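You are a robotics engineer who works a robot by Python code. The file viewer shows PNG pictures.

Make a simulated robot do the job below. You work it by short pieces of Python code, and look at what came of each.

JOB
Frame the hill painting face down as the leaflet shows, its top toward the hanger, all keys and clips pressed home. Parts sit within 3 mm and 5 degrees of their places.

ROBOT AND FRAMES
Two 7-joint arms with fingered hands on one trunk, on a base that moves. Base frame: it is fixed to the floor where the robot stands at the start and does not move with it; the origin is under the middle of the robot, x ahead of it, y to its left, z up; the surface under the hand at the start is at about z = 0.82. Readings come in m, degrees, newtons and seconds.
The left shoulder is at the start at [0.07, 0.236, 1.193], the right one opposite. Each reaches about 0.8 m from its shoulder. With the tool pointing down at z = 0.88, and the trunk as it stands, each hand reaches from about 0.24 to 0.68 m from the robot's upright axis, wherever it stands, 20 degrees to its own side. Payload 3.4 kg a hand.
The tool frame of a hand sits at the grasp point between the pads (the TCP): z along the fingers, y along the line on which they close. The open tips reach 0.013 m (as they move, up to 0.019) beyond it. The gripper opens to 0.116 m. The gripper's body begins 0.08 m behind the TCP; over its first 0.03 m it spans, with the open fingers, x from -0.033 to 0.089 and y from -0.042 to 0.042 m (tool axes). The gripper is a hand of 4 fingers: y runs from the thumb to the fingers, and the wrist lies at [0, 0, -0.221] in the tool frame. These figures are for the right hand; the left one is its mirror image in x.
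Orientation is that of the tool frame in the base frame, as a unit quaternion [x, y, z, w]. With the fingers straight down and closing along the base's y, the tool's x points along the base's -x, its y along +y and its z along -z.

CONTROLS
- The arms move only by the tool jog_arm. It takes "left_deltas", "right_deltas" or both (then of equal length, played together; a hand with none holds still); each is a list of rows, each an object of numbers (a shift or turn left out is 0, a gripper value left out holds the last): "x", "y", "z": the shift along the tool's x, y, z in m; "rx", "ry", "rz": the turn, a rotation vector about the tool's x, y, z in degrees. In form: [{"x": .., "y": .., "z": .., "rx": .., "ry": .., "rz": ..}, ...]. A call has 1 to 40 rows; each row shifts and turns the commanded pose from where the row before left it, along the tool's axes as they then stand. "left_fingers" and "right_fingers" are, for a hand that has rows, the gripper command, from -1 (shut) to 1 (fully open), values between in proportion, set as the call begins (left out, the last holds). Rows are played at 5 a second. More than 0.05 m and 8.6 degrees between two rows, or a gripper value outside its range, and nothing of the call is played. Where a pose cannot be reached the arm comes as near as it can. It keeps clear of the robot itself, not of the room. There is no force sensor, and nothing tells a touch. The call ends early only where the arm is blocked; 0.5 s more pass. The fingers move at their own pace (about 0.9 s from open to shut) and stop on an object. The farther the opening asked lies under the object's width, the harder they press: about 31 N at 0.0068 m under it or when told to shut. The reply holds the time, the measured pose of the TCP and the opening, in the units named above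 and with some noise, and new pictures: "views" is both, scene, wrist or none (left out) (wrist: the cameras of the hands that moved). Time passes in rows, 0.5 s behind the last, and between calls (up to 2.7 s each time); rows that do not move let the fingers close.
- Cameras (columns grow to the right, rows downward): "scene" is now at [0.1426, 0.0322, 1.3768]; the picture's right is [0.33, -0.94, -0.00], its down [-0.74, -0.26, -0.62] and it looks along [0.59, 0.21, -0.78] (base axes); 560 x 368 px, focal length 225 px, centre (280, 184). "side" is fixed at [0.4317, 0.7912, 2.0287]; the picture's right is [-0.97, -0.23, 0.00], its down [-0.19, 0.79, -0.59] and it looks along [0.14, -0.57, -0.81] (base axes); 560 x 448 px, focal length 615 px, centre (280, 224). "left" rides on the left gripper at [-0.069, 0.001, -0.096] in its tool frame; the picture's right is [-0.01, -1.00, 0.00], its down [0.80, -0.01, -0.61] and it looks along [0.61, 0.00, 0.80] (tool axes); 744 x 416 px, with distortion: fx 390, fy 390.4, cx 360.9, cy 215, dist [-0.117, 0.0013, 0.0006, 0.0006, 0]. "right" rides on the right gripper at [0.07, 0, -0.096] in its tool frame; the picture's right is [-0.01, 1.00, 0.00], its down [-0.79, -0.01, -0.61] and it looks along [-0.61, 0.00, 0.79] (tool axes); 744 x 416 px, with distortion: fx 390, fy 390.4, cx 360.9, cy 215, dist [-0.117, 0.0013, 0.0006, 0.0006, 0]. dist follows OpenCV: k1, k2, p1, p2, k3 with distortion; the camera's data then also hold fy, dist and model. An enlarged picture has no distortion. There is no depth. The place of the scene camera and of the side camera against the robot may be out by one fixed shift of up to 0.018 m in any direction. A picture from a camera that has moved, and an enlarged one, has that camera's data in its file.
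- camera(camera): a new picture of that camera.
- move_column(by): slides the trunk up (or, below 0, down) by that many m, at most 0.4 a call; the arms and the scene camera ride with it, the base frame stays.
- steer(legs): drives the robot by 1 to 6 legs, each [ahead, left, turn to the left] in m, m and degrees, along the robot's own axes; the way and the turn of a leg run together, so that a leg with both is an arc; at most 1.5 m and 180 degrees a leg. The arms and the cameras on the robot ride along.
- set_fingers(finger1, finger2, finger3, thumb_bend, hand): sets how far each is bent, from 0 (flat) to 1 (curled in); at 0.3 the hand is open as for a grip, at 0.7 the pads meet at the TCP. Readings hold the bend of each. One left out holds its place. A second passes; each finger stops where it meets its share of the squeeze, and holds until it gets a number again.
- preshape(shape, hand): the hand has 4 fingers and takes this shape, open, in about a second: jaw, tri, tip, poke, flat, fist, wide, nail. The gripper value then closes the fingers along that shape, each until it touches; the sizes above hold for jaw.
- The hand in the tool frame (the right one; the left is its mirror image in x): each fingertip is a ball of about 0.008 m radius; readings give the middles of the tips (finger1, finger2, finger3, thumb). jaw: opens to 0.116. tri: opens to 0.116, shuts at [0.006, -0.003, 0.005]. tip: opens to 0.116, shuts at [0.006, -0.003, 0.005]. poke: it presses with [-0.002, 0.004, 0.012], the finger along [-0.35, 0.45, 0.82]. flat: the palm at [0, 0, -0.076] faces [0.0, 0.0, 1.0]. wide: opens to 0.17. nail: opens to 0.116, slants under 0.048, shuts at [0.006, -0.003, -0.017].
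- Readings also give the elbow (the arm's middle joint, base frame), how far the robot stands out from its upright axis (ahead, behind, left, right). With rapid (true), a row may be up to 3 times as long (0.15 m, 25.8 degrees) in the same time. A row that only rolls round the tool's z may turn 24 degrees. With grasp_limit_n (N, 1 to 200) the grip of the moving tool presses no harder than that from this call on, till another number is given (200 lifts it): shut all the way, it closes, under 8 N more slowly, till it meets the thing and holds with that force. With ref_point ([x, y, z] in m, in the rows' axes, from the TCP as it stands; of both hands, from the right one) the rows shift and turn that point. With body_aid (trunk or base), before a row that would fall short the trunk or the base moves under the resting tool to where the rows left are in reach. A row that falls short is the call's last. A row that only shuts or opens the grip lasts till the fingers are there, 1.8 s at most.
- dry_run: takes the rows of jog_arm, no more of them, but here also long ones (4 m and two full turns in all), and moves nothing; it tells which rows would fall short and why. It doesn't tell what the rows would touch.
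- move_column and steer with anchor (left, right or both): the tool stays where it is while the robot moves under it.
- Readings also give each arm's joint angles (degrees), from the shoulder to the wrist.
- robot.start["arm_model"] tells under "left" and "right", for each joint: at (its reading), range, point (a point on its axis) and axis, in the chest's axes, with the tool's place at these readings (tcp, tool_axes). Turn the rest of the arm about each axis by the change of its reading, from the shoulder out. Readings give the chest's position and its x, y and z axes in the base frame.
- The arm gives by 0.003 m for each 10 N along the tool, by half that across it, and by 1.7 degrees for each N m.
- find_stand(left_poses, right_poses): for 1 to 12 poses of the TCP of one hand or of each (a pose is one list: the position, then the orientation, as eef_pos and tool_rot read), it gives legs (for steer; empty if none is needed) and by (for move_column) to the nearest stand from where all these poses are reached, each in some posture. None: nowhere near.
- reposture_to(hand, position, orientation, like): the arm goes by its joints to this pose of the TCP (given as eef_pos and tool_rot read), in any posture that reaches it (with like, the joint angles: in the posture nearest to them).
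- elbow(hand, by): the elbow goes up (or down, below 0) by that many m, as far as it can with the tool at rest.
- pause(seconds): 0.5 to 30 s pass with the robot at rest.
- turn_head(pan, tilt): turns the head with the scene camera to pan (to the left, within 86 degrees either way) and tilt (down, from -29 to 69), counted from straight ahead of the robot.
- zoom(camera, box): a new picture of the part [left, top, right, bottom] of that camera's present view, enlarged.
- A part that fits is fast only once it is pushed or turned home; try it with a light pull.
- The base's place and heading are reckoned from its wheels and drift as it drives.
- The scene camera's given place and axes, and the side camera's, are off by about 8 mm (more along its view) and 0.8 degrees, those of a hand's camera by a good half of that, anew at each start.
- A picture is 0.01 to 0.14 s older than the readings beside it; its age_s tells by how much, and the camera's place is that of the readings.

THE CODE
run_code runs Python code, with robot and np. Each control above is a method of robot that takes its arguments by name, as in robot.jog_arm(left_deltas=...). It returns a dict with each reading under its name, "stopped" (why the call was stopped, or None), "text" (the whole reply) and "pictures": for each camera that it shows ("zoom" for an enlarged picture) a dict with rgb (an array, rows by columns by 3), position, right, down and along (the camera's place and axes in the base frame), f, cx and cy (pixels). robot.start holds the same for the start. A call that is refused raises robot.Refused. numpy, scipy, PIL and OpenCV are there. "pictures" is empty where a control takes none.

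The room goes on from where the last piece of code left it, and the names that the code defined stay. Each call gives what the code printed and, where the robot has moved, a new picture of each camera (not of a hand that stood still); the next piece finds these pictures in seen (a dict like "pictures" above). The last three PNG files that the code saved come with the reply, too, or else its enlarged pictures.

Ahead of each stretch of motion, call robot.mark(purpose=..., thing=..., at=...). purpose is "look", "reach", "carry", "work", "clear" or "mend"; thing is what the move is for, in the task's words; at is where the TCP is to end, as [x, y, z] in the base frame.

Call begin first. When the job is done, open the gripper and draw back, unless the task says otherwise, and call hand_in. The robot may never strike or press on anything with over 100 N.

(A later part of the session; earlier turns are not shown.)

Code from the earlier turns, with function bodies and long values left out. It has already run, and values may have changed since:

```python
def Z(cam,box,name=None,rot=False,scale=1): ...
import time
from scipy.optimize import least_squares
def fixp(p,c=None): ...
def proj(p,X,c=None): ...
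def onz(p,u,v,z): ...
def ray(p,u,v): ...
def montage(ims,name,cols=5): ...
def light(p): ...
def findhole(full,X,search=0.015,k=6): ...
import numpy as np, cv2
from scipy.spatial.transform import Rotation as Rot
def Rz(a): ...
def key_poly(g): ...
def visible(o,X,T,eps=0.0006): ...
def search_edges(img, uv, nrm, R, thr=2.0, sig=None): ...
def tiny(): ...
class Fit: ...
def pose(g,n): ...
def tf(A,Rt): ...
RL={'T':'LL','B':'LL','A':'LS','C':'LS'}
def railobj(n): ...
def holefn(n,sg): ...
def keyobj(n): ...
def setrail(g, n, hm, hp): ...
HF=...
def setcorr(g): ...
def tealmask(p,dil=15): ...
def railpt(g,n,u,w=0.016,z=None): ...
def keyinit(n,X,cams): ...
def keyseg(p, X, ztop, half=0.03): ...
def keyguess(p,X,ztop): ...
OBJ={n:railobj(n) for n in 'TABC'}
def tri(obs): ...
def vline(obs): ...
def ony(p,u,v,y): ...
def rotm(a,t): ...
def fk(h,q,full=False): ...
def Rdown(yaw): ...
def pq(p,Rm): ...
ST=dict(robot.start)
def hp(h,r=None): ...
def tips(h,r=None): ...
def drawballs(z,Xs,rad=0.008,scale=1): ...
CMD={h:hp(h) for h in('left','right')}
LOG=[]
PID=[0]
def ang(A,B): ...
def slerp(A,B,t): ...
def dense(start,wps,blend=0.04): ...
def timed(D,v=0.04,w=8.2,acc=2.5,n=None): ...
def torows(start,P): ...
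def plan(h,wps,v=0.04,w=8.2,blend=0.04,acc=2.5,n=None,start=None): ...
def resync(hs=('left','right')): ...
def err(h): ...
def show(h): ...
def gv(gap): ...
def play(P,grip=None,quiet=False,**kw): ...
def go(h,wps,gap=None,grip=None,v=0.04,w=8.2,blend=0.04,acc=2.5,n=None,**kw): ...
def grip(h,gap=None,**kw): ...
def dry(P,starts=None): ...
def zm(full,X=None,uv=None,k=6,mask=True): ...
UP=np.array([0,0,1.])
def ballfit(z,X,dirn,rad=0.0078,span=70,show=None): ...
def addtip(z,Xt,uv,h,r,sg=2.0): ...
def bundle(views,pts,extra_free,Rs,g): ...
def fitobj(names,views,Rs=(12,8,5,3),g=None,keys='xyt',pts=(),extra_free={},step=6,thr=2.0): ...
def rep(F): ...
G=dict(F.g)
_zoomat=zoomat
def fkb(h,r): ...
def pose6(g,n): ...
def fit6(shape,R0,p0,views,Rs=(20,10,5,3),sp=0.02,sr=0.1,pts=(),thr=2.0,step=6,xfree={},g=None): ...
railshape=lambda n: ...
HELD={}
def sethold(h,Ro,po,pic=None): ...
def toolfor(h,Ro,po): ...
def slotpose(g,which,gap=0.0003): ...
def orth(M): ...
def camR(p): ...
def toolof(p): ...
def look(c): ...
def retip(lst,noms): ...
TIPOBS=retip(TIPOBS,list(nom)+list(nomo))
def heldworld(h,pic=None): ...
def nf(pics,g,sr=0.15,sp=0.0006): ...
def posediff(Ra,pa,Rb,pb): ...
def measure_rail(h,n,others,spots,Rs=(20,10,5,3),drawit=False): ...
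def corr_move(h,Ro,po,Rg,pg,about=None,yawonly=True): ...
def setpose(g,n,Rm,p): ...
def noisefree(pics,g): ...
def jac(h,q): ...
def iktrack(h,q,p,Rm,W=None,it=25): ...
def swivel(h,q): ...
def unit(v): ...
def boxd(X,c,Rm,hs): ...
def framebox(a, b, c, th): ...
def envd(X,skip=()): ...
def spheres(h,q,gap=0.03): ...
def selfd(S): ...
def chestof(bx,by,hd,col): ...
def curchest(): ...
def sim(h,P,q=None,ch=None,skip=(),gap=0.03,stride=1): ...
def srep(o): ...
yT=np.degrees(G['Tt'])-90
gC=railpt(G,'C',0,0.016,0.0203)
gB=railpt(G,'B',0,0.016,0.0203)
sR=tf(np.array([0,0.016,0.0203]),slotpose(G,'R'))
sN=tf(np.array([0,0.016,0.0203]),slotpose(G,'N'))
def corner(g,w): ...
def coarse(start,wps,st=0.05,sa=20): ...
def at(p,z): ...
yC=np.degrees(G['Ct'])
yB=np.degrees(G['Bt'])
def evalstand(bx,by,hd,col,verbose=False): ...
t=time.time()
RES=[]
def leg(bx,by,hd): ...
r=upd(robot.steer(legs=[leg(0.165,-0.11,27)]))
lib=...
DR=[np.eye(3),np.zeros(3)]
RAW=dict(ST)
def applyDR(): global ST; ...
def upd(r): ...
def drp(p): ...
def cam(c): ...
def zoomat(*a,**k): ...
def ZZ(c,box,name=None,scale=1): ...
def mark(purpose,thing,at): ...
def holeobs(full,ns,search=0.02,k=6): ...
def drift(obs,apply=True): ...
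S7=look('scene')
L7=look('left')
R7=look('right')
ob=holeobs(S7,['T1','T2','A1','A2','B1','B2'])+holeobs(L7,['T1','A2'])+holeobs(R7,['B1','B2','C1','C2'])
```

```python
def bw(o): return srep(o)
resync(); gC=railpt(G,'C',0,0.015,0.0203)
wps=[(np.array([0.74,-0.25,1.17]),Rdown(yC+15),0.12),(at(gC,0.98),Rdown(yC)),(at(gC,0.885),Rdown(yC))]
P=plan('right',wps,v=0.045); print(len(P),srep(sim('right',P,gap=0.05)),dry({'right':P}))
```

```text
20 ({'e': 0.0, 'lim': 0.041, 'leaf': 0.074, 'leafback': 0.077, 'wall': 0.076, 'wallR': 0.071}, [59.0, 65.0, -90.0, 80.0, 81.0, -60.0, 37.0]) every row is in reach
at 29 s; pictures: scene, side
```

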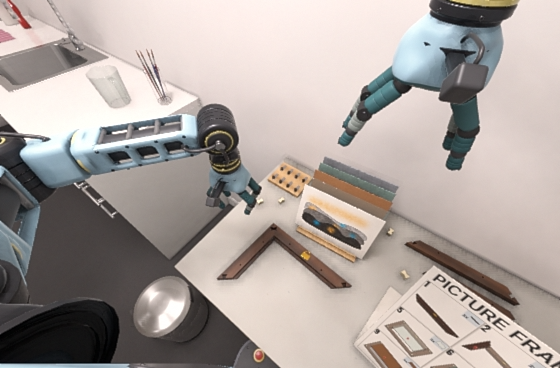

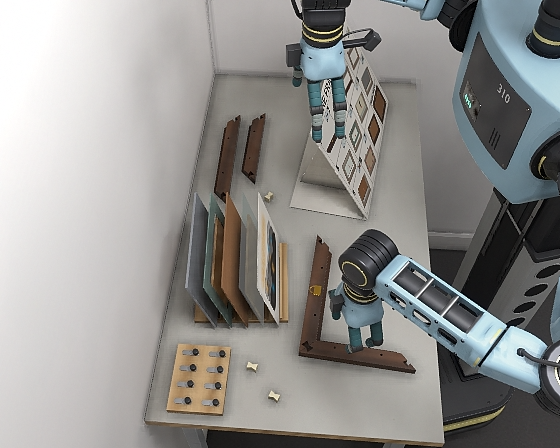

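```python
mark('reach','second short rail',gC)
play({'right':P},{'right':gv(0.044)})
R8=look('right'); vs=[(zm(R8,railpt(G,'C',u,0.035),k=3),['C','B']) for u in(0.1,0.04,-0.03)]
g=dict(G); xf=nf([v[0] for v in vs],g,0.2,0.004); F=Fit(g,xf,OBJ,vs); F.run([30,15,8,4,3]); rep(F); VR8=vs; g8=dict(F.g)
p_,R_=R8['tcp'],R8['Rt']; nm4=np.array([[0.019,0.030,0.005],[-0.019,0.030,0.005],[-0.019,-0.030,0.005],[0.019,-0.030,0.005]]); TB=[]
for i in range(4):
    X=p_+R_@nm4[i]; z=zm(R8,X,k=4); b=ballfit(z,X,R_@np.array([0,-np.sign(nm4[i][1]),1.0]))
    o,d=ray(z,*b[0]); ot,dt=R_.T@(o-p_),R_.T@d; print(i,'r',round(b[1],4),'at z=.005:',ot+dt*(0.005-ot[2])/dt[2]); q=light(z); q['pid']=None; TB.append((q,(lambda X:lambda g:X)(X),b[0],3.0))
print(ST['right_fingertips'])
```

```text
right t 34.6 p [ 0.771  -0.2845  0.8844] err mm [ 4.8  1.2 -0.6] deg [0.15 0.17 0.36] gap 0.0435 q [71.8, 63.5, -107.4, 78.5, 88.4, -55.3, 35.7] elb [ 0.569 -0.439  1.28 ] chest [ 0.1744 -0.1173  1.3344]
{'nright15_0': 0.00023, 'nright15_1': 0.00127, 'nright15_2': -0.00538, 'nright15_3': -5e-05, 'nright15_4': 0.00161, 'nright15_5': -0.00027} [('right', 97, 0.18), ('right', 55, 0.48), ('right', 82, 0.16), ('right', 35, 0.1), ('right', 49, 0.18), ('right', 44, 0.07)]
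0 r 0.0079 at z=.005: [0.0188 0.0302 0.005 ]
1 r 0.0078 at z=.005: [-0.0185  0.0302  0.005 ]
2 r 0.0077 at z=.005: [-0.0187 -0.0301  0.005 ]
3 r 0.0078 at z=.005: [ 0.0186 -0.0301  0.005 ]
[[0.0188, 0.0302, 0.0053], [-0.0199, 0.0304, 0.0044], [-0.0197, -0.0295, 0.005], [0.0191, -0.0299, 0.0048]]
at 35 s; pictures: scene, right, side, t.png
```

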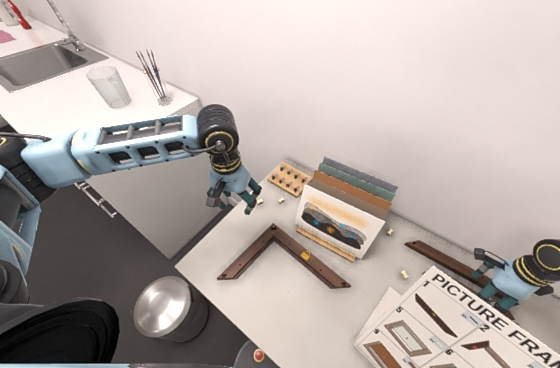

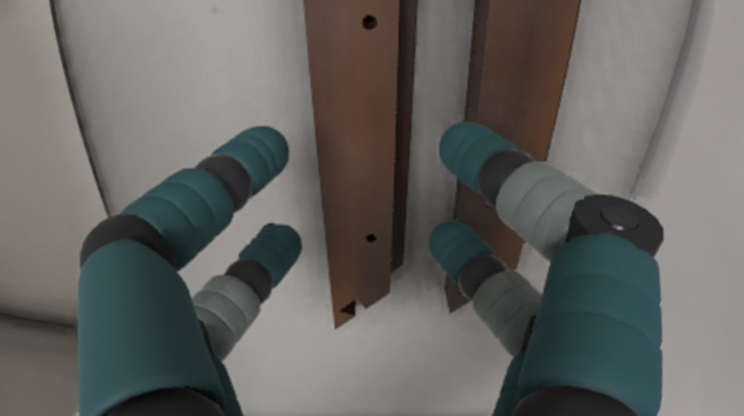

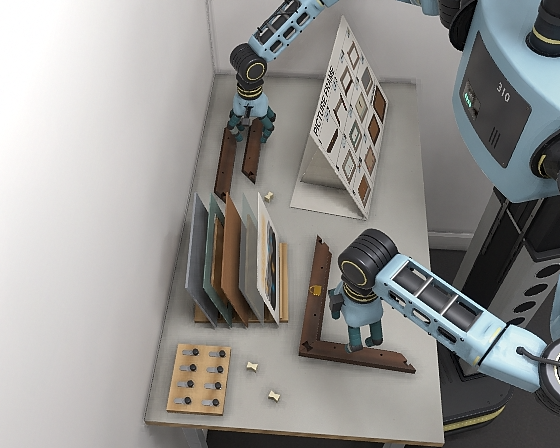

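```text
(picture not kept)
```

```python
def truetool(F,z):
    q=F.pic(z,F.g); q0=fixp(z); Rn=camR(q)@camR(q0).T; return q['position']+Rn@(z['tcp']-q0['position']),Rn@z['Rt']
TRK=[]
def fix(h,F,z):
    t,Rt=truetool(F,z); d=posediff(CMD[h][1],CMD[h][0],Rt,t); print('true-cmd',*d,'true-reading',*posediff(hp(h)[1],hp(h)[0],Rt,t)); CMD[h]=(t,Rt); TRK.append((h,PID[0],d))
TIPOBS+=TB
fix('right',F,VR8[0][0])
go('right',[(gC+[0,0,0.025],Rdown(yC)),(gC,Rdown(yC))],v=0.02,blend=0.01)
R9=look('right'); vs=[(zm(R9,railpt(G,'C',u,0.03),k=3),['C','B']) for u in(0.1,0.04,-0.03)]
g=dict(G); xf=nf([v[0] for v in vs],g,0.2,0.004); F=Fit(g,xf,OBJ,vs); F.run([30,15,8,4,3]); rep(F); VR9=vs; g9=dict(F.g); fix('right',F,vs[0][0])
if np.linalg.norm(CMD['right'][0]-gC)<0.004 and min(m[3] for m in F.res(F.x,True))<0.4:
    grip('right'); print(ST['right_fingertips'])
```

```text
true-cmd [ 4.04  1.34 -0.39] [ 0.28  0.06 -0.25] true-reading [-0.72  0.1   0.21] [ 0.13 -0.11 -0.61]
right t 36.0 p [ 0.7658 -0.2857  0.8423] err mm [-0.5  0.1  1.3] deg [-0.16 -0.01  0.27] gap 0.0435 q [66.2, 59.2, -107.5, 72.6, 88.4, -50.2, 35.1] elb [ 0.573 -0.428  1.257] chest [ 0.1744 -0.1173  1.3344]
{'nright16_0': 0.00065, 'nright16_1': 0.00463, 'nright16_2': -0.00715, 'nright16_3': -0.00131, 'nright16_4': 0.00022, 'nright16_5': 0.00197} [('right', 122, 0.23), ('right', 78, 0.34), ('right', 87, 0.17), ('right', 64, 0.42), ('right', 43, 0.05), ('right', 26, 0.07)]
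true-cmd [-1.5   0.05  2.96] [-0.08  0.09 -0.31] true-reading [-0.97 -0.01  1.64] [ 0.08  0.1  -0.58]
right t 37.2 p [ 0.766  -0.2856  0.842 ] err mm [ 1.2  0.1 -1.9] deg [-0.07 -0.26  0.58] gap 0.0275 q [66.2, 59.2, -107.5, 72.7, 88.4, -50.1, 35.1] elb [ 0.573 -0.428  1.257] chest [ 0.1747 -0.1173  1.3344]
[[0.0196, 0.0214, 0.0049], [-0.0193, 0.021, 0.0043], [-0.0188, -0.0199, 0.0039], [0.0188, -0.02, 0.0045]]
at 37 s; pictures: scene, right, side, t.png
```

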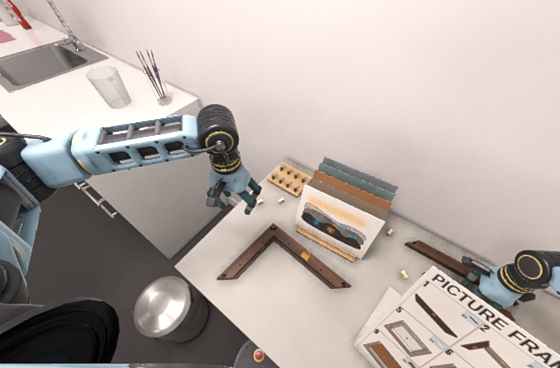

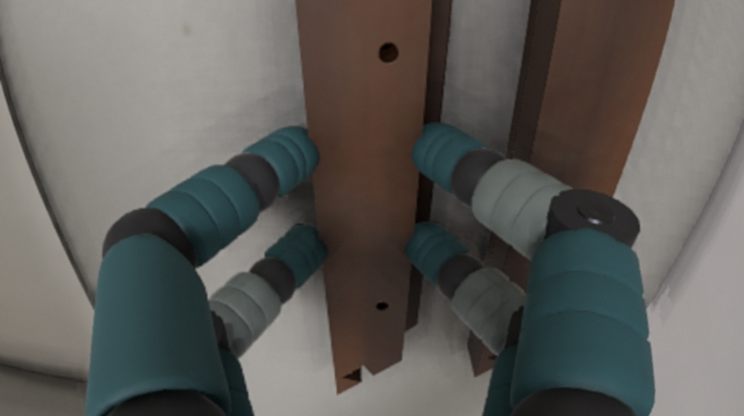

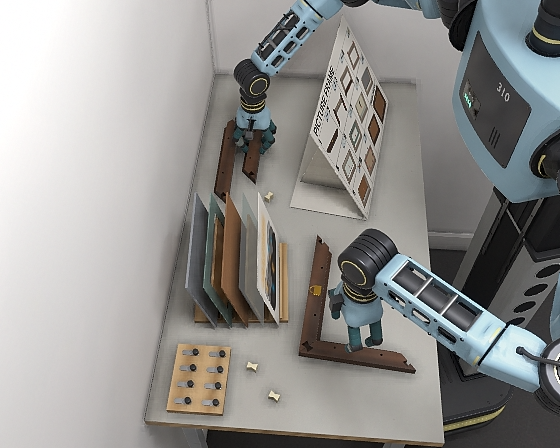

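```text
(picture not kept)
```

```python
def inhand_rail(h,n,R0,p0,Rs=(30,15,8,4,3),us=(0.1,0.04,-0.04,-0.1)):
    Lh=look(h); vs=[]
    for u in us:
        X=tf(np.array([u*G[RL[n]]/0.24,0.016,0.02]),(R0,p0)); q=proj(Lh,X)[0]
        if 0<q[1]<430 and (X-Lh['position'])@Lh['along']>0: vs.append(zm(Lh,X,k=4))
    pts=[]
    for sg in(1,-1):
        Xl=np.array([sg*G['d'+RL[n]]/2,G['e'],G['H']]); X=tf(Xl,(R0,p0)); q=proj(Lh,X)[0]
        if 25<q[1]<400:
            z,b=findhole(Lh,X,0.006,4)
            if b[2]>0.8: pts.append((z,(lambda Xl:lambda g:tf(Xl,pose6(g,'H')))(Xl),b[0],1.5))
    F,(Ro,po)=fit6(railshape(n),R0,p0,vs,Rs,pts=pts,sr=0.03); sethold(h,Ro,po,Lh); return F,vs
R0,p0=pose(G,'C'); F,vs=inhand_rail('right','C',R0,p0+[0.001,0,-0.001]); print(F.res(F.x,True)); print(HELD['right'], 'top in tool z', HELD['right'][1][2]-G['H'])
print('left had',HELD['left'][1][2]-G['H']); montage([F.draw(v,['H'],0.6) for v in vs],'a.png',3)
```

```text
[('right', 'H', 134, 0.22), ('right', 'H', 68, 0.26), ('right', 'H', 35, 0.1), ('right', array([-0.16, -1.49])), ('right', array([0.08, 0.75]))]
(array([[-1.    , -0.    , -0.0016],
       [-0.    ,  0.9999,  0.0172],
       [ 0.0016,  0.0172, -0.9999]]), array([-0.0007, -0.0159,  0.0216])) top in tool z 0.002129922775018434
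left had -0.00012247053902287794
at 37 s; pictures: t.png, a.png
```

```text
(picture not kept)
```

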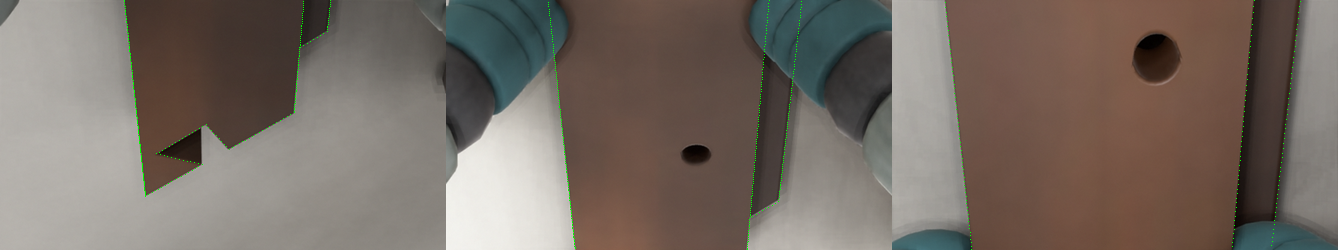

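```python
def heldclear(h,P,pts,rad=0.0,skip=('table',)):
    out={}; Rh,ph=HELD[h]; Xt=pts@Rh.T+ph
    for p,Rm in P:
        for k,d in envd(Xt@Rm.T+p,skip).items():
            if k not in skip: out[k]=min(out.get(k,9),d.min()-rad)
    return {k:round(float(v),3) for k,v in out.items() if v<0.06}
def railpts(n): L=G[RL[n]]; return np.array([[u,w,z] for u in np.linspace(-L/2,L/2,13) for w in(0,0.04) for z in(0,0.02) if abs(u)<=L/2-w+1e-6])
Rg,pg=slotpose(G,'R'); tp,tR=toolfor('right',Rg,pg); tR=Rdown(np.degrees(np.arctan2(tR[1,1],tR[0,1]))-90); p,Rm=CMD['right']
wps=[(at(p,0.99),Rm,0.06),(np.array([0.73,-0.16,1.13]),Rdown(-45),0.08),(np.array([0.56,-0.03,1.13]),Rdown(yT),0.08),(np.array([0.41,-0.035,0.99]),tR,0.06),(tp+[-0.012,-0.008,0.04],tR,0.02),(tp+[-0.006,-0.004,0.012],tR)]
P=plan('right',wps,v=0.04); o=sim('right',P,gap=0.03); print(len(P),srep(o),heldclear('right',P,railpts('C')))
# distance to the other arm
def armgap(h,o):
    oh='left' if h=='right' else 'right'; S2=spheres(oh,ST[oh+'_joint angles'],0.05)
    return round(float(min((np.linalg.norm(S[:,None,:3]-S2[None,:,:3],axis=2)-S[:,3,None]-S2[None,:,3]).min() for S in [spheres(h,q) for q in o['Q']])),3)
print(armgap('right',o))
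mark('carry','second short rail',tp); play({'right':P})
```

```text
25 ({'e': 0.0, 'self': 0.039, 'lim': 13.661, 'leaf': 0.03, 'leafback': 0.075, 'table': 0.054}, [68.0, 21.0, -122.0, 112.0, 52.0, -65.0, 39.0]) {'leaf': 0.035}
0.173
right t 43.4 p [ 0.4201 -0.0466  0.8505] err mm [-1.5 -4.7 -4.1] deg [-0.11 -0.01  0.69] gap 0.0274 q [68.4, 20.8, -123.2, 113.2, 51.5, -64.4, 40.0] elb [ 0.589 -0.252  1.22 ] chest [ 0.1736 -0.1169  1.331 ]
at 43 s; pictures: scene, right, side
```

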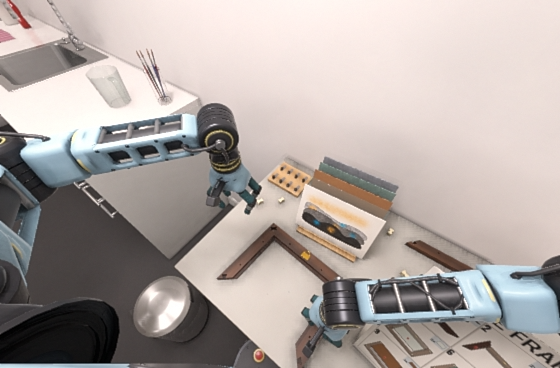

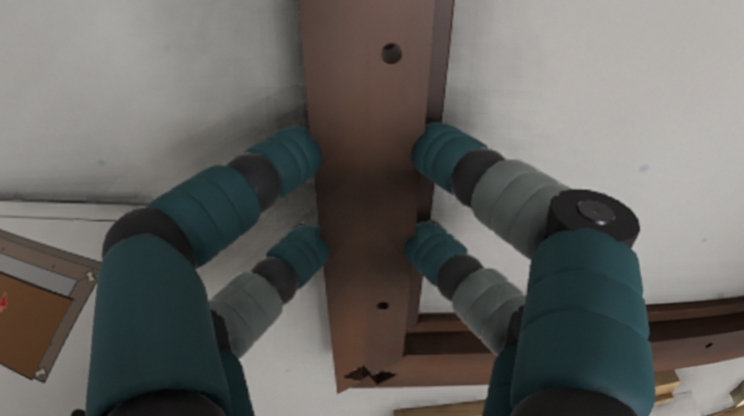

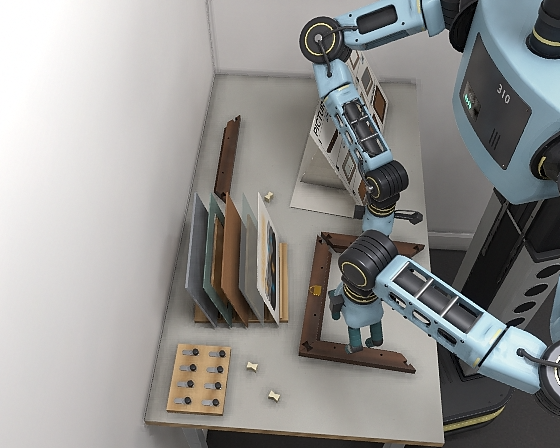

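```python
lib=r'''
def toolg(Lh,g):
    k=Lh['pid']; d=np.array([g[f'n{k}_{i}'] for i in range(6)]); return Lh['tcp']+d[3:],Rot.from_rotvec(d[:3]).as_matrix()@Lh['Rt']
def heldg(Lh,g):
    t,Rt=toolg(Lh,g); Rh,ph=pose6(g,'H'); return Rt@Rh,t+Rt@ph
def fitheld(h,Lh,shape,views,others=(),Rs=(20,12,6,4,3),sp=0.002,sr=0.02,so=0.001,init=True,pts=(),thr=2.0,step=6,xfree={},g=None,tsp=0.003):
    """H is tied to the tool; its pose in the tool frame and the tool's true pose are fitted together"""
    g=dict(g or G); Rh,ph=HELD[h]; g.update(HR0=Rh,Hrx=0.,Hry=0.,Hrz=0.,Hpx=ph[0],Hpy=ph[1],Hpz=ph[2])
    fr=nf([v[0] for v in views]+[p[0] for p in pts],g,0.2,0.0015); fr.update(nf([Lh],g,0.4,tsp)); k=Lh['pid']
    if init:
        d=(hp(h)[0]-Lh['tcp'])*0.5
        for i in range(3): g[f'n{k}_{i+3}']=d[i]
    sp=np.broadcast_to(sp,3); sr=np.broadcast_to(sr,3)
    fr.update(Hrx=sr[0],Hry=sr[1],Hrz=sr[2],Hpx=sp[0],Hpy=sp[1],Hpz=sp[2]); fr.update({o+a:so*(1 if a!='t' else 8) for o in others for a in 'xyt'}); fr.update(xfree)
    ob=dict(OBJ); ob['H']=(lambda g:tf(shape[0](g),heldg(Lh,g)),lambda g:tf(shape[1](g),heldg(Lh,g)))
    F=Fit(g,fr,ob,views,pts); F.run(Rs,thr=thr,step=step); F.Lh=Lh; return F
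def accept(h,F):
    HELD[h]=pose6(F.g,'H'); t,Rt=toolg(F.Lh,F.g); print('true-cmd',*posediff(CMD[h][1],CMD[h][0],Rt,t),'true-reading',*posediff(hp(h)[1],hp(h)[0],Rt,t)); CMD[h]=(t,Rt); return heldg(F.Lh,F.g)
def resid(F): return [(x[0][:2],x[1],x[2],x[3]) if len(x)==4 else (x[0][:2],x[1].tolist()) for x in F.res(F.x,True)]
def measure_rail(h,n,others,spots,Rs=(20,12,6,4,3)):
    Lh=look(h); Ro,po=heldworld(h,Lh); views=[]
    for u in(-0.1,-0.045,0.045,0.1):
        X=tf(np.array([u*G[RL[n]]/0.24,0.016,0.02]),(Ro,po)); q=proj(Lh,X)[0]
        if 0<q[1]<450 and (X-Lh['position'])@Lh['along']>0: views.append((zm(Lh,X,k=4),['H']+others))
    fulls={h:Lh}
    for c,X in spots:
        if c not in fulls: fulls[c]=look(c)
        views.append((zm(fulls[c],np.array(X),k=6 if c in('side','scene') else 4),['H']+others))
    return fitheld(h,Lh,railshape(n),views,others,Rs),views
'''
open('lib4.py','w').write(lib); exec(lib)
spots=[('side',railpt(G,'T',-0.11,0.03)),('side',pg+[-0.08,0,0.03]),('right',railpt(G,'T',0.06)),('side',railpt(G,'T',0.1))]
F,vs=measure_rail('right','C',['T'],spots); print(resid(F)); Ro,po=heldg(F.Lh,F.g)
print('to go',posediff(Ro,po,*slotpose(F.g,'R',0)),pose6(F.g,'H')[1],[F.g['T'+a]-G['T'+a] for a in 'xyt']); montage([F.draw(p,ns,0.6) for p,ns in vs],'a.png',4)
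```

```text
[('ri', 'H', 36, 0.29), ('ri', 'H', 72, 0.1), ('ri', 'T', 32, 0.6), ('ri', 'H', 131, 0.51), ('ri', 'T', 90, 0.54), ('si', 'H', 103, 0.31), ('si', 'T', 113, 0.27), ('si', 'H', 94, 0.19), ('ri', 'T', 96, 0.31), ('si', 'T', 137, 0.26)]
to go (array([ 7.81,  4.62, -8.89]), array([ 1.31, -0.26, -0.15])) [-0.0007 -0.0155  0.0218] [9.959903709322315e-05, -0.00020032801303646042, 5.223028690637399e-05]
at 43 s; pictures: t.png, a.png
```

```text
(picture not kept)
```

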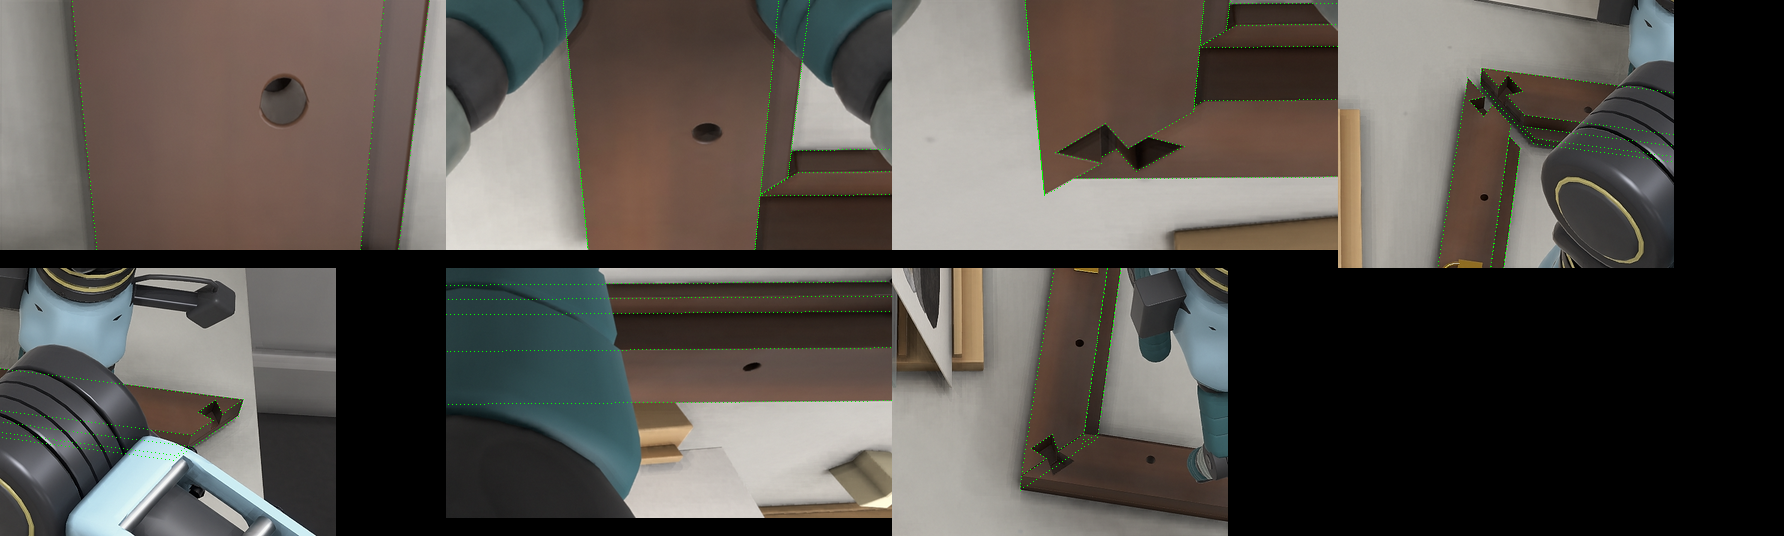

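```python
accept('right',F)
Rg,pg=slotpose(G,'R',0.0015); tp,tR=toolfor('right',Rg,pg+[0,0,0.0006])
go('right',[(tp+[-0.002,-0.0015,0.002],tR),(tp,tR)],v=0.006,blend=0.003)
F,vs=measure_rail('right','C',['T'],spots,(12,6,4,3)); print(resid(F)); Ro,po=accept('right',F)
print('to go',posediff(Ro,po,*slotpose(F.g,'R',0)),[F.g['T'+a]-G['T'+a] for a in 'xyt'])
```

```text
true-cmd [-1.51 -0.61 -3.23] [0.01 0.2  0.38] true-reading [-0.03  4.04  0.84] [ 0.13  0.2  -0.3 ]
right t 44.5 p [ 0.426  -0.0438  0.8426] err mm [-0.8 -4.4 -0.8] deg [-0.39 -0.24  0.56] gap 0.0274 q [67.7, 21.1, -123.6, 111.6, 50.1, -62.7, 39.3] elb [ 0.589 -0.253  1.216] chest [ 0.1736 -0.1168  1.331 ]
[('ri', 'H', 36, 0.24), ('ri', 'H', 73, 0.13), ('ri', 'T', 32, 0.31), ('ri', 'H', 133, 0.28), ('ri', 'T', 131, 0.45), ('si', 'H', 87, 0.28), ('si', 'T', 113, 0.24), ('si', 'H', 77, 0.22), ('ri', 'T', 97, 0.3), ('si', 'T', 136, 0.26)]
true-cmd [-0.12 -1.43 -0.3 ] [-0.34 -0.05  0.15] true-reading [0.66 3.02 0.48] [ 0.05  0.19 -0.41]
to go (array([ 1.03,  2.49, -0.42]), array([ 0.34,  0.03, -0.16])) [9.026458753003119e-05, -0.0002048577275476221, -6.479164766637346e-05]
at 44 s; pictures: scene, right, side, t.png
```

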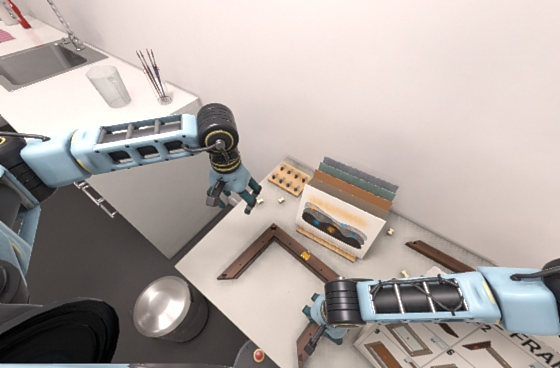

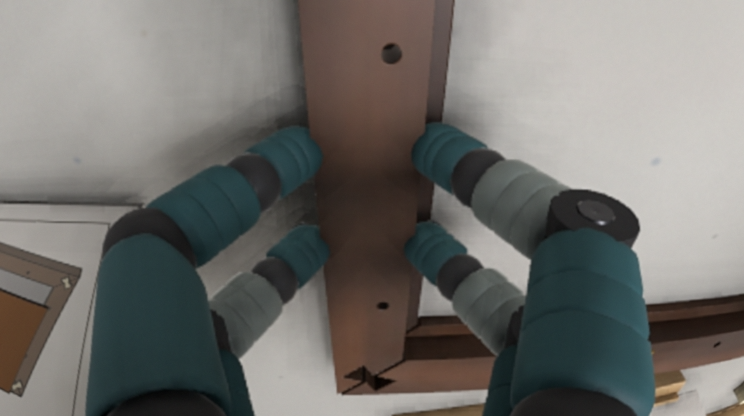

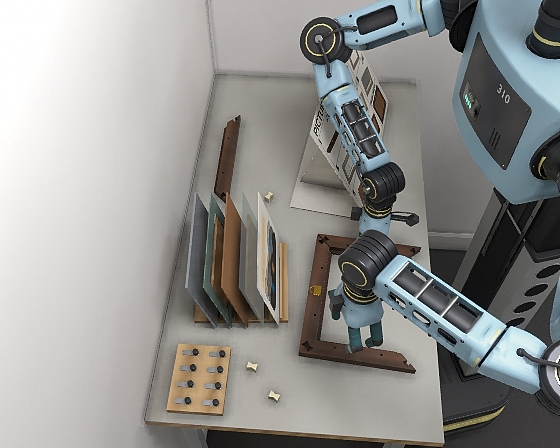

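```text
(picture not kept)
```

```python
Rg,pg=slotpose(G,'R',0.0002); tp,tR=corr_move('right',Ro,po,Rg,pg+[0,0,0.0001])
go('right',[(tp,tR)],v=0.003)
F,vs=measure_rail('right','C',['T'],spots,(10,6,4,3)); print(resid(F)); Ro,po=accept('right',F)
print('to go',posediff(Ro,po,*slotpose(F.g,'R',0)),[F.g['T'+a]-G['T'+a] for a in 'xyt'])
```

```text
right t 45.2 p [ 0.4262 -0.0416  0.843 ] err mm [-1.3 -3.4  0.2] deg [ 0.07 -0.41 -0.01] gap 0.0274 q [67.7, 21.1, -123.4, 111.5, 49.7, -62.9, 39.9] elb [ 0.589 -0.253  1.216] chest [ 0.1736 -0.1168  1.331 ]
[('ri', 'H', 36, 0.27), ('ri', 'H', 74, 0.11), ('ri', 'T', 20, 0.56), ('ri', 'H', 134, 0.32), ('ri', 'T', 77, 0.56), ('si', 'H', 83, 0.2), ('si', 'T', 113, 0.2), ('si', 'H', 75, 0.2), ('ri', 'T', 98, 0.28), ('si', 'T', 136, 0.24)]
true-cmd [ 0.12 -0.31  0.58] [ 0.23 -0.25 -0.34] true-reading [1.47 3.05 0.34] [ 0.16  0.17 -0.33]
to go (array([ 0.04,  0.22, -0.59]), array([0.09, 0.27, 0.33])) [9.406892329932859e-05, -0.00016168349625408918, -5.714784502930392e-05]
at 45 s; pictures: scene, side, t.png
```

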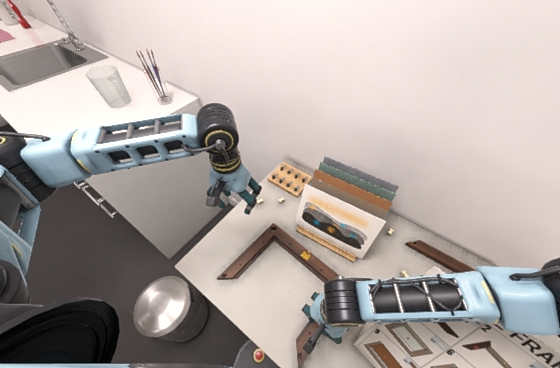

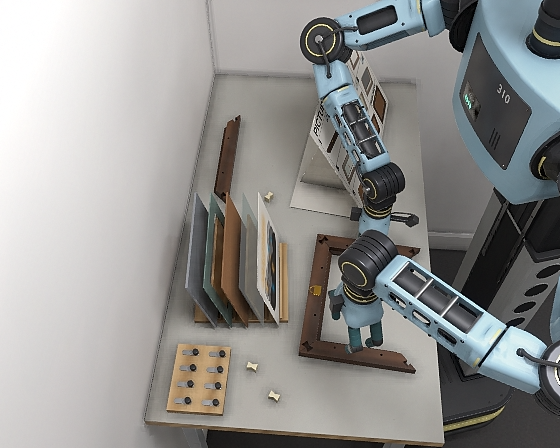

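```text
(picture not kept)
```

```python
tp,tR=corr_move('right',Ro,po,Rg,pg); go('right',[(tp,tR)],v=0.003,quiet=True)
mark('clear','second short rail',tp+[0,0,0.06])
grip('right',0.046,quiet=True); go('right',[(tp+[0,0,0.06],tR)],v=0.03)
G['C0x'],G['C0y'],G['C0t']=G['Cx'],G['Cy'],G['Ct']; setpose(G,'C',Rg,pg)
def survey(ns,spots,Rs=(8,5,3,3),hand=None):
    fulls={}; vs=[]
    for c,X in spots:
        if c not in fulls: fulls[c]=look(c)
        u,v=proj(fulls[c],np.array(X))[0]; H,W=fulls[c]['rgb'].shape[:2]
        if -10<u<W+10 and -10<v<H+10: vs.append((zm(fulls[c],np.array(X),k=6 if c in('side','scene') else 4),list(ns)))
    g=dict(G); xf=nf([v[0] for v in vs],g,0.3,0.004)
    F=Fit(g,xf,OBJ,[v for v in vs if v[0]['cam']!='side']); 
    if F.views: F.run((25,12,6)); g=F.g
    F=fitobj(ns,vs,Rs,g=g,extra_free=xf); F.vs=vs; return F
def joints(g):
    out={}
    for n,(a,sa,b,sb) in dict(FL=('T',1,'A',-1),FR=('T',-1,'C',1),NL=('A',1,'B',-1),NR=('C',-1,'B',1)).items():
        d=g['s']/2**.5; pa=tf(np.array([sa*(g[RL[a]]/2-d),d,g['H']]),pose(g,a)); pb=tf(np.array([sb*(g[RL[b]]/2-d),d,g['H']]),pose(g,b))
        if np.linalg.norm(pa-pb)>0.02: continue
        na=pose(g,a)[0]@np.array([sa,1,0])/2**.5; nb_=pose(g,b)[0]@np.array([sb,1,0])/2**.5; nn=unit(na-nb_); m=np.cross(UP,nn)
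        out[n]=dict(c=(pa+pb)/2,ax=np.arctan2(nn[1],nn[0]),gap=round((pb-pa)@nn*1000,2),slip=round((pb-pa)@m*1000,2))
    return out
F=survey(['T','A','C'],[('side',railpt(G,'T',-0.11,0.03)),('side',railpt(G,'C',-0.09)),('side',railpt(G,'T',0.11,0.03)),('side',railpt(G,'A',0.08)),('right',railpt(G,'C',0.1)),('right',railpt(G,'C',0.03)),('right',railpt(G,'C',-0.04)),('right',railpt(G,'T',0.06))])
print(resid(F)); print(posediff(*pose(F.g,'C'),*slotpose(F.g,'R',0)),posediff(*pose(F.g,'A'),*slotpose(F.g,'L',0)),joints(F.g))
for n in 'TAC':
    for a in 'xyt': G[n+a]=F.g[n+a]
fix('right',F,[v[0] for v in F.vs if v[0]['cam']=='right'][0]); VR12=F.vs; g12=dict(F.g)
```

```text
right t 48.5 p [ 0.4245 -0.0409  0.9017] err mm [-2.8 -2.6 -1.1] deg [-0.04 -0.17  0.45] gap 0.0455 q [74.4, 23.7, -120.0, 121.4, 55.3, -68.3, 40.8] elb [ 0.6   -0.259  1.248] chest [ 0.1735 -0.1169  1.3311]
[('si', 'T', 113, 0.24), ('si', 'C', 82, 0.35), ('si', 'C', 67, 0.39), ('si', 'T', 118, 0.22), ('si', 'A', 107, 0.19), ('si', 'A', 113, 0.12), ('ri', 'T', 116, 0.4), ('ri', 'C', 110, 0.34), ('ri', 'T', 5, 0.19), ('ri', 'C', 69, 0.26), ('ri', 'C', 43, 0.24), ('ri', 'T', 108, 0.46), ('ri', 'A', 67, 0.42)]
(array([ 0.9 , -0.57,  0.  ]), array([0.  , 0.  , 0.26])) (array([0.44, 0.27, 0.  ]), array([0.  , 0.  , 0.17])) {'FL': {'c': array([0.5124, 0.2385, 0.8402]), 'ax': np.float64(2.432901650766625), 'gap': np.float64(-0.03), 'slip': np.float64(0.74)}, 'FR': {'c': array([ 0.5332, -0.0285,  0.8402]), 'ax': np.float64(-2.280219702096579), 'gap': np.float64(0.43), 'slip': np.float64(-0.67)}}
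true-cmd [-0.91  0.57 -0.75] [-0.03 -0.01 -0.05] true-reading [1.89 3.15 0.3 ] [ 0.01  0.16 -0.5 ]
at 48 s; pictures: scene, right, side, t.png
```

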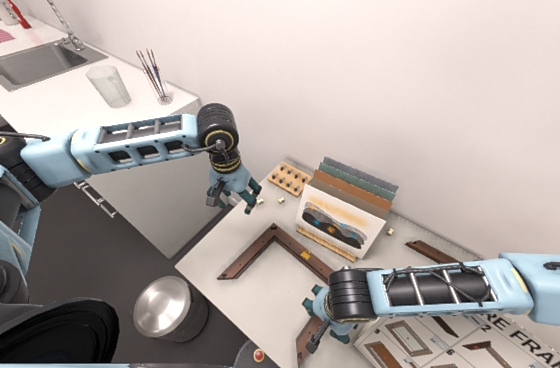

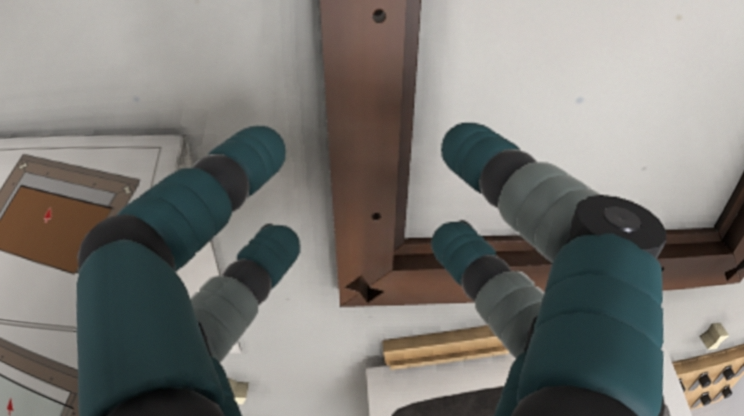

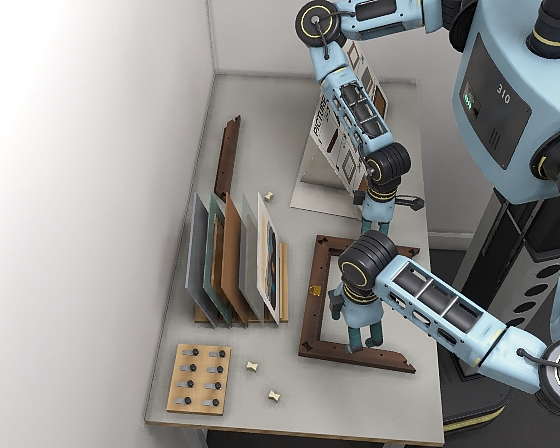

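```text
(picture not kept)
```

```python
def adjDR(dyaw,about,shift):
    Rd=Rz(np.radians(dyaw)); td=np.array(about)-Rd@np.array(about)+np.array(shift); DR[0],DR[1]=Rd@DR[0],Rd@DR[1]+td; applyDR()
adjDR(-0.45,[0.425,-0.04,0],[0.0013,0.003,0]); resync(['left'])
gB=railpt(G,'B',0,0.016,0.0195); axB=pose(G,'B')[0][:,0]; RB=Rot.from_rotvec(axB*np.radians(2.5)).as_matrix()@Rdown(yB); print('tool z',RB[:,2])
p,Rm=CMD['right']
wps=[(np.array([0.42,-0.02,1.0]),Rm,0.06),(np.array([0.54,-0.01,1.08]),Rdown(-10),0.08),(np.array([0.72,-0.06,1.08]),Rdown(-45),0.08),(at(gB,0.98)-[0.02,0,0],RB,0.06),(at(gB,0.885)-[0.002,0,0],RB)]
P=plan('right',wps,v=0.045); o=sim('right',P,gap=0.044); print(len(P),srep(o),armgap('right',o))
assert RB[0,2]>0 and o['e']<0.001 and min(v for k,v in o.items() if k not in('Q','e','lim'))>0.012
mark('reach','long rail without hanger',gB); play({'right':P},{'right':gv(0.044)})
R8=look('right'); vs=[(zm(R8,railpt(G,'B',u,0.02),k=3),['B']) for u in(0.12,0.05,-0.02)]
g=dict(G); xf=nf([v[0] for v in vs],g,0.2,0.004); F=Fit(g,xf,OBJ,vs); F.run([30,15,8,4,3]); print(resid(F)); fix('right',F,vs[0][0])
```

```text
tool z [ 0.043   0.0074 -0.999 ]
19 ({'e': 0.0, 'self': 0.051, 'lim': 15.585, 'leaf': 0.036, 'leafback': 0.077, 'sP': 0.066, 'sGl': 0.068, 'sBk': 0.072, 'wall': 0.016}, [72.0, 50.0, -105.0, 63.0, 91.0, -57.0, 31.0]) 0.157
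right t 52.8 p [ 0.8233 -0.2346  0.8864] err mm [ 2.1 -1.1  1.4] deg [0.11 0.07 0.05] gap 0.0438 q [69.6, 50.9, -101.7, 62.6, 89.5, -57.4, 30.6] elb [ 0.59  -0.385  1.261] chest [ 0.1749 -0.1118  1.3355]
[('ri', 'B', 102, 0.15), ('ri', 'B', 87, 0.14), ('ri', 'B', 51, 0.23)]
true-cmd [ 0.83 -1.38  2.5 ] [ 0.25 -0.15  0.04] true-reading [-1.24 -0.31  1.1 ] [ 0.14 -0.22 -0.01]
at 53 s; pictures: scene, right, side, t.png
```

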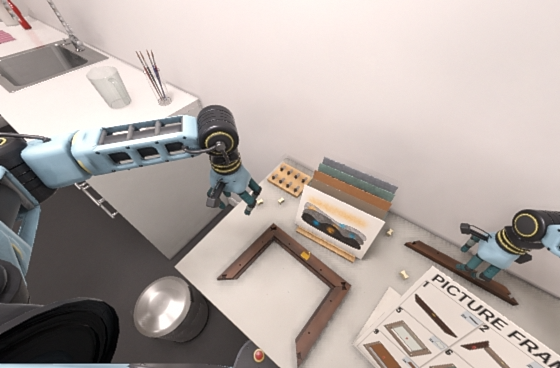

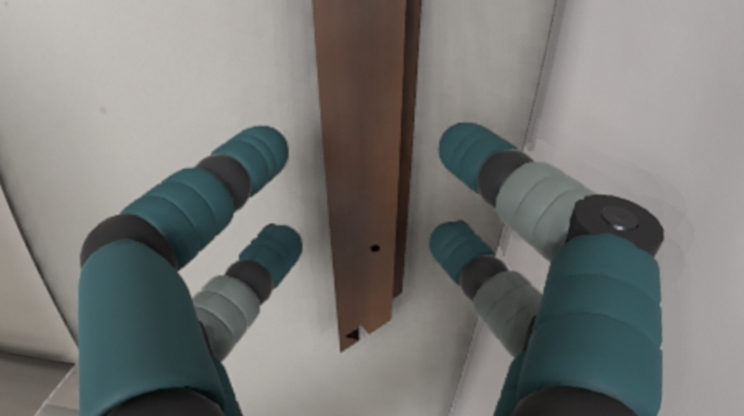

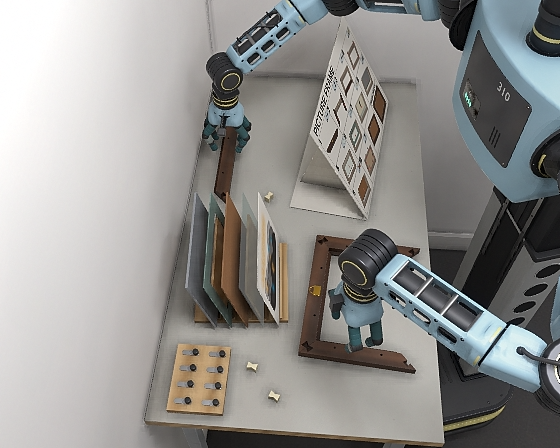

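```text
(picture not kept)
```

```python
go('right',[(gB+[0,0,0.025],RB),(gB-[0,0,0.0005],RB)],v=0.02,blend=0.01)
R9=look('right'); vs=[(zm(R9,railpt(G,'B',u,0.02),k=3),['B']) for u in(0.12,0.05,-0.02)]
g=dict(G); xf=nf([v[0] for v in vs],g,0.2,0.004); F=Fit(g,xf,OBJ,vs); F.run([30,15,8,4,3]); print(resid(F)); fix('right',F,vs[0][0]); print(CMD['right'][0]-gB)
if np.linalg.norm(CMD['right'][0]-gB)<0.003 and max(m[3] for m in F.res(F.x,True))<0.6:
    grip('right'); R0,p0=pose(G,'B'); F,vs=inhand_rail('right','B',R0,p0); print(resid(F),HELD['right'])
```

```text
right t 54.8 p [ 0.8225 -0.2325  0.8382] err mm [-0.7  1.  -1.5] deg [-0.06  0.22  0.05] gap 0.0438 q [65.1, 43.5, -103.9, 51.0, 94.0, -52.4, 25.9] elb [ 0.59  -0.355  1.234] chest [ 0.1761 -0.112   1.3332]
[('ri', 'B', 153, 0.1), ('ri', 'B', 112, 0.06), ('ri', 'B', 55, 0.08)]
true-cmd [ 0.03  1.38 -0.95] [ 0.01 -0.08  0.02] true-reading [0.77 0.36 0.52] [ 0.07 -0.3  -0.03]
[ 0.      0.0014 -0.0014]
right t 56.0 p [ 0.8224 -0.2325  0.8383] err mm [-0.9 -0.4 -0.4] deg [-0.07  0.3   0.03] gap 0.028 q [65.1, 43.5, -103.9, 51.1, 94.0, -52.3, 25.9] elb [ 0.59  -0.355  1.234] chest [ 0.1759 -0.1121  1.3332]
[('ri', 'H', 151, 0.17), ('ri', 'H', 101, 0.15), ('ri', 'H', 37, 0.07), ('ri', [0.62, -0.06])] (array([[-1.    , -0.0005,  0.0003],
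       [-0.0005,  0.9968,  0.0796],
       [-0.0004,  0.0796, -0.9968]]), array([-0.0017, -0.0163,  0.016 ]))
at 56 s; pictures: scene, right, side, t.png
```

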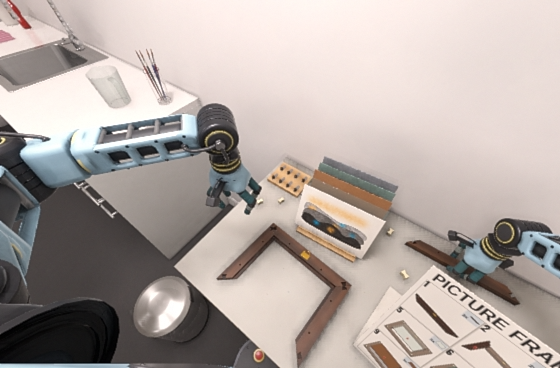

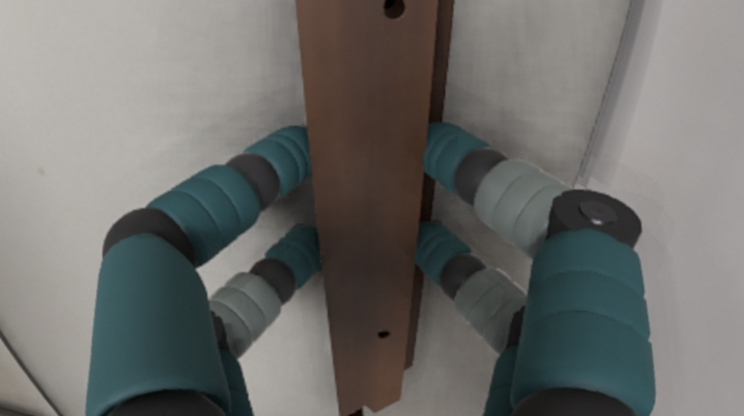

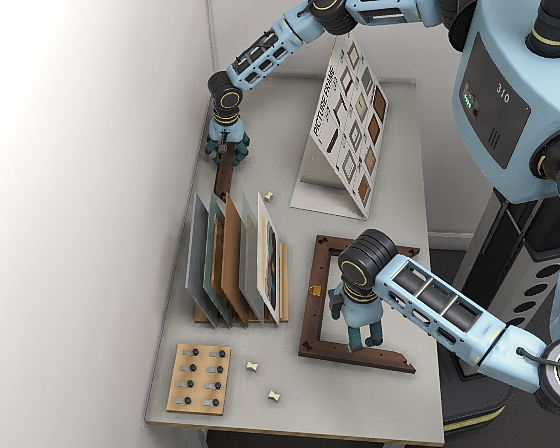

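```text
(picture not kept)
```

```python
def nearpose(g,gap=0.0):
    """pose of B that best meets the free ends of A and C"""
    d=g['s']/2**.5; a=tf(np.array([0.12-d,d,0]),pose(g,'A')); c=tf(np.array([-0.12+d,d,0]),pose(g,'C')); u=unit(c-a); w=np.cross(UP,u)
    return Rz(np.arctan2(u[1],u[0])),(a+c)/2-w*(d+gap),np.linalg.norm(c-a)-2*(0.15-d)
Rg,pg,ex=nearpose(G); print('span excess mm',ex*1000,posediff(Rg,pg,*slotpose(G,'N',0)))
tp,tR=toolfor('right',Rg,pg); p,Rm=CMD['right']; Rm2=Rdown(yB)
wps=[(at(p,0.90)-[0.003,0,0],Rm,0.03),(np.array([0.79,-0.225,1.08]),Rm,0.08),(np.array([0.68,-0.06,1.145]),Rm,0.06),(np.array([0.54,0.0,1.145]),tR,0.06),(np.array([0.42,0.035,1.02]),tR,0.08),(tp+[-0.008,0,0.07],tR,0.04),(tp+[-0.008,0,0.012],tR)]
P=plan('right',wps,v=0.04); o=sim('right',P,gap=0.03); print(len(P),srep(o),heldclear('right',P,railpts('B')),armgap('right',o))
def heldvsrobot(h,P,pts):
    oh='left' if h=='right' else 'right'; c,C=curchest(); S2=spheres(oh,ST[oh+'_joint angles'],0.05); Rh,ph=HELD[h]; Xt=pts@Rh.T+ph; a=b=9
    for p,Rm in P:
        X=(Xt@Rm.T+p-c)@C; a=min(a,(np.linalg.norm(X[:,None]-S2[None,:,:3],axis=2)-S2[None,:,3]).min()); b=min(b,selfd(np.r_[np.zeros((4,4)),np.c_[X,np.zeros(len(X))]]))
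    return round(float(a),3),round(float(b),3)
print(heldvsrobot('right',P,railpts('B')))
```

```text
span excess mm -1.0207490746967918 (array([ 0.69, -0.56,  0.  ]), array([0.  , 0.  , 0.06]))
27 ({'e': 0.0, 'self': 0.022, 'lim': 3.388, 'leaf': 0.075, 'wall': 0.017, 'table': 0.047}, [65.0, -20.0, -124.0, 84.0, 63.0, -68.0, 140.0]) {'leaf': 0.041, 'wall': 0.054} 0.076
(0.041, 0.113)
at 56 s; pictures: none, as the robot has not moved
```

```python
t=dry({'right':P}); print(t)
if t.startswith('every'):
    mark('carry','long rail without hanger',tp); play({'right':P})
    spots=[('side',corner(G,'NL')+[0.03,-0.03,0]),('side',corner(G,'NR')+[0.03,0.02,0]),('right',railpt(G,'C',-0.06)),('scene',corner(G,'NL')+[0.03,-0.03,0]),('side',railpt(G,'T',0.11,0.03)),('side',railpt(G,'T',-0.11,0.03))]
    F,vs=measure_rail('right','B',['A','C','T'],spots); print(resid(F)); Ro,po=heldg(F.Lh,F.g)
    print('to go',posediff(Ro,po,*nearpose(F.g)[:2]),nearpose(F.g)[2],pose6(F.g,'H')); montage([F.draw(p,ns,0.6) for p,ns in vs],'a.png',4)
```

```text
every row is in reach
right t 62.7 p [0.3069 0.0913 0.8469] err mm [ 1.1  0.3 -3.1] deg [-0.2   0.34  0.18] gap 0.0279 q [55.0, -13.0, -116.1, 85.1, 52.7, -76.0, 134.5] elb [ 0.487 -0.124  1.172] chest [ 0.1732 -0.1107  1.3329]
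[('ri', 'H', 39, 0.12), ('ri', 'H', 115, 0.13), ('ri', 'C', 41, 0.44), ('ri', 'H', 151, 0.13), ('ri', 'C', 70, 0.41), ('si', 'H', 135, 0.32), ('si', 'A', 112, 0.12), ('si', 'H', 32, 0.36), ('si', 'C', 64, 0.42), ('ri', 'H', 83, 0.15), ('ri', 'C', 86, 0.38), ('sc', 'H', 56, 0.57), ('sc', 'A', 136, 0.24), ('si', 'A', 106, 0.13), ('si', 'T', 118, 0.18), ('si', 'C', 83, 0.31), ('si', 'T', 113, 0.21)]
to go (array([  7.93,  -0.04, -10.16]), array([0.02, 0.01, 0.04])) -0.0009216852757625293 (array([[-1.    , -0.003 ,  0.001 ],
       [-0.003 ,  0.9971,  0.0761],
       [-0.0012,  0.0761, -0.9971]]), array([-0.0011, -0.016 ,  0.016 ]))
at 63 s; pictures: scene, right, side, t.png, a.png
```

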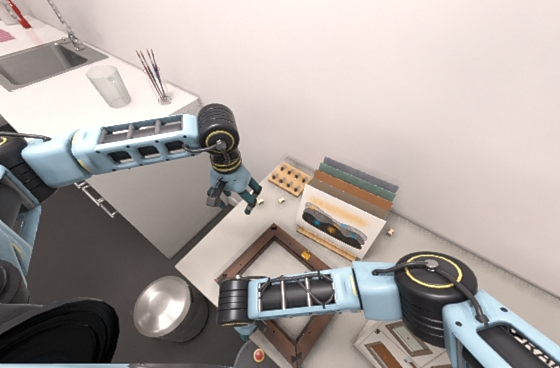

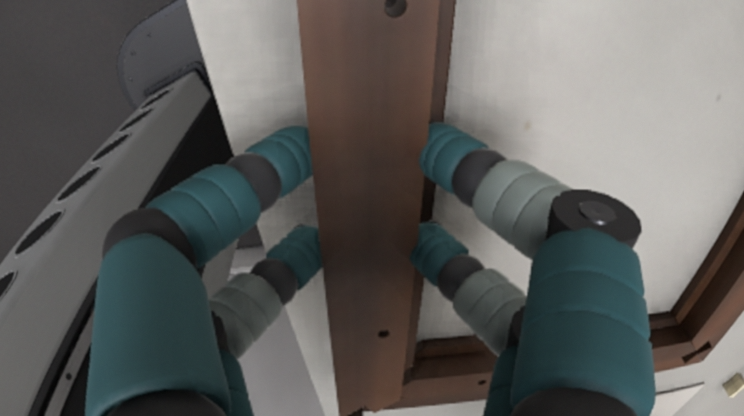

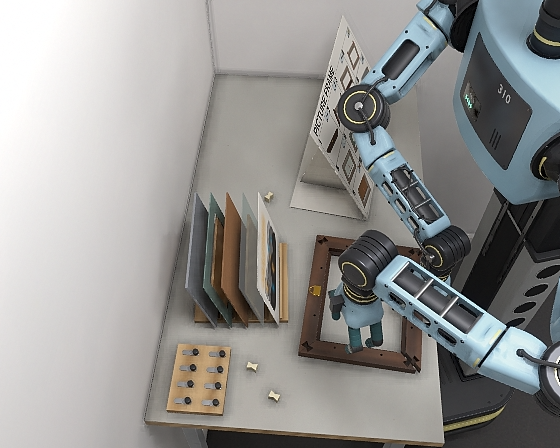

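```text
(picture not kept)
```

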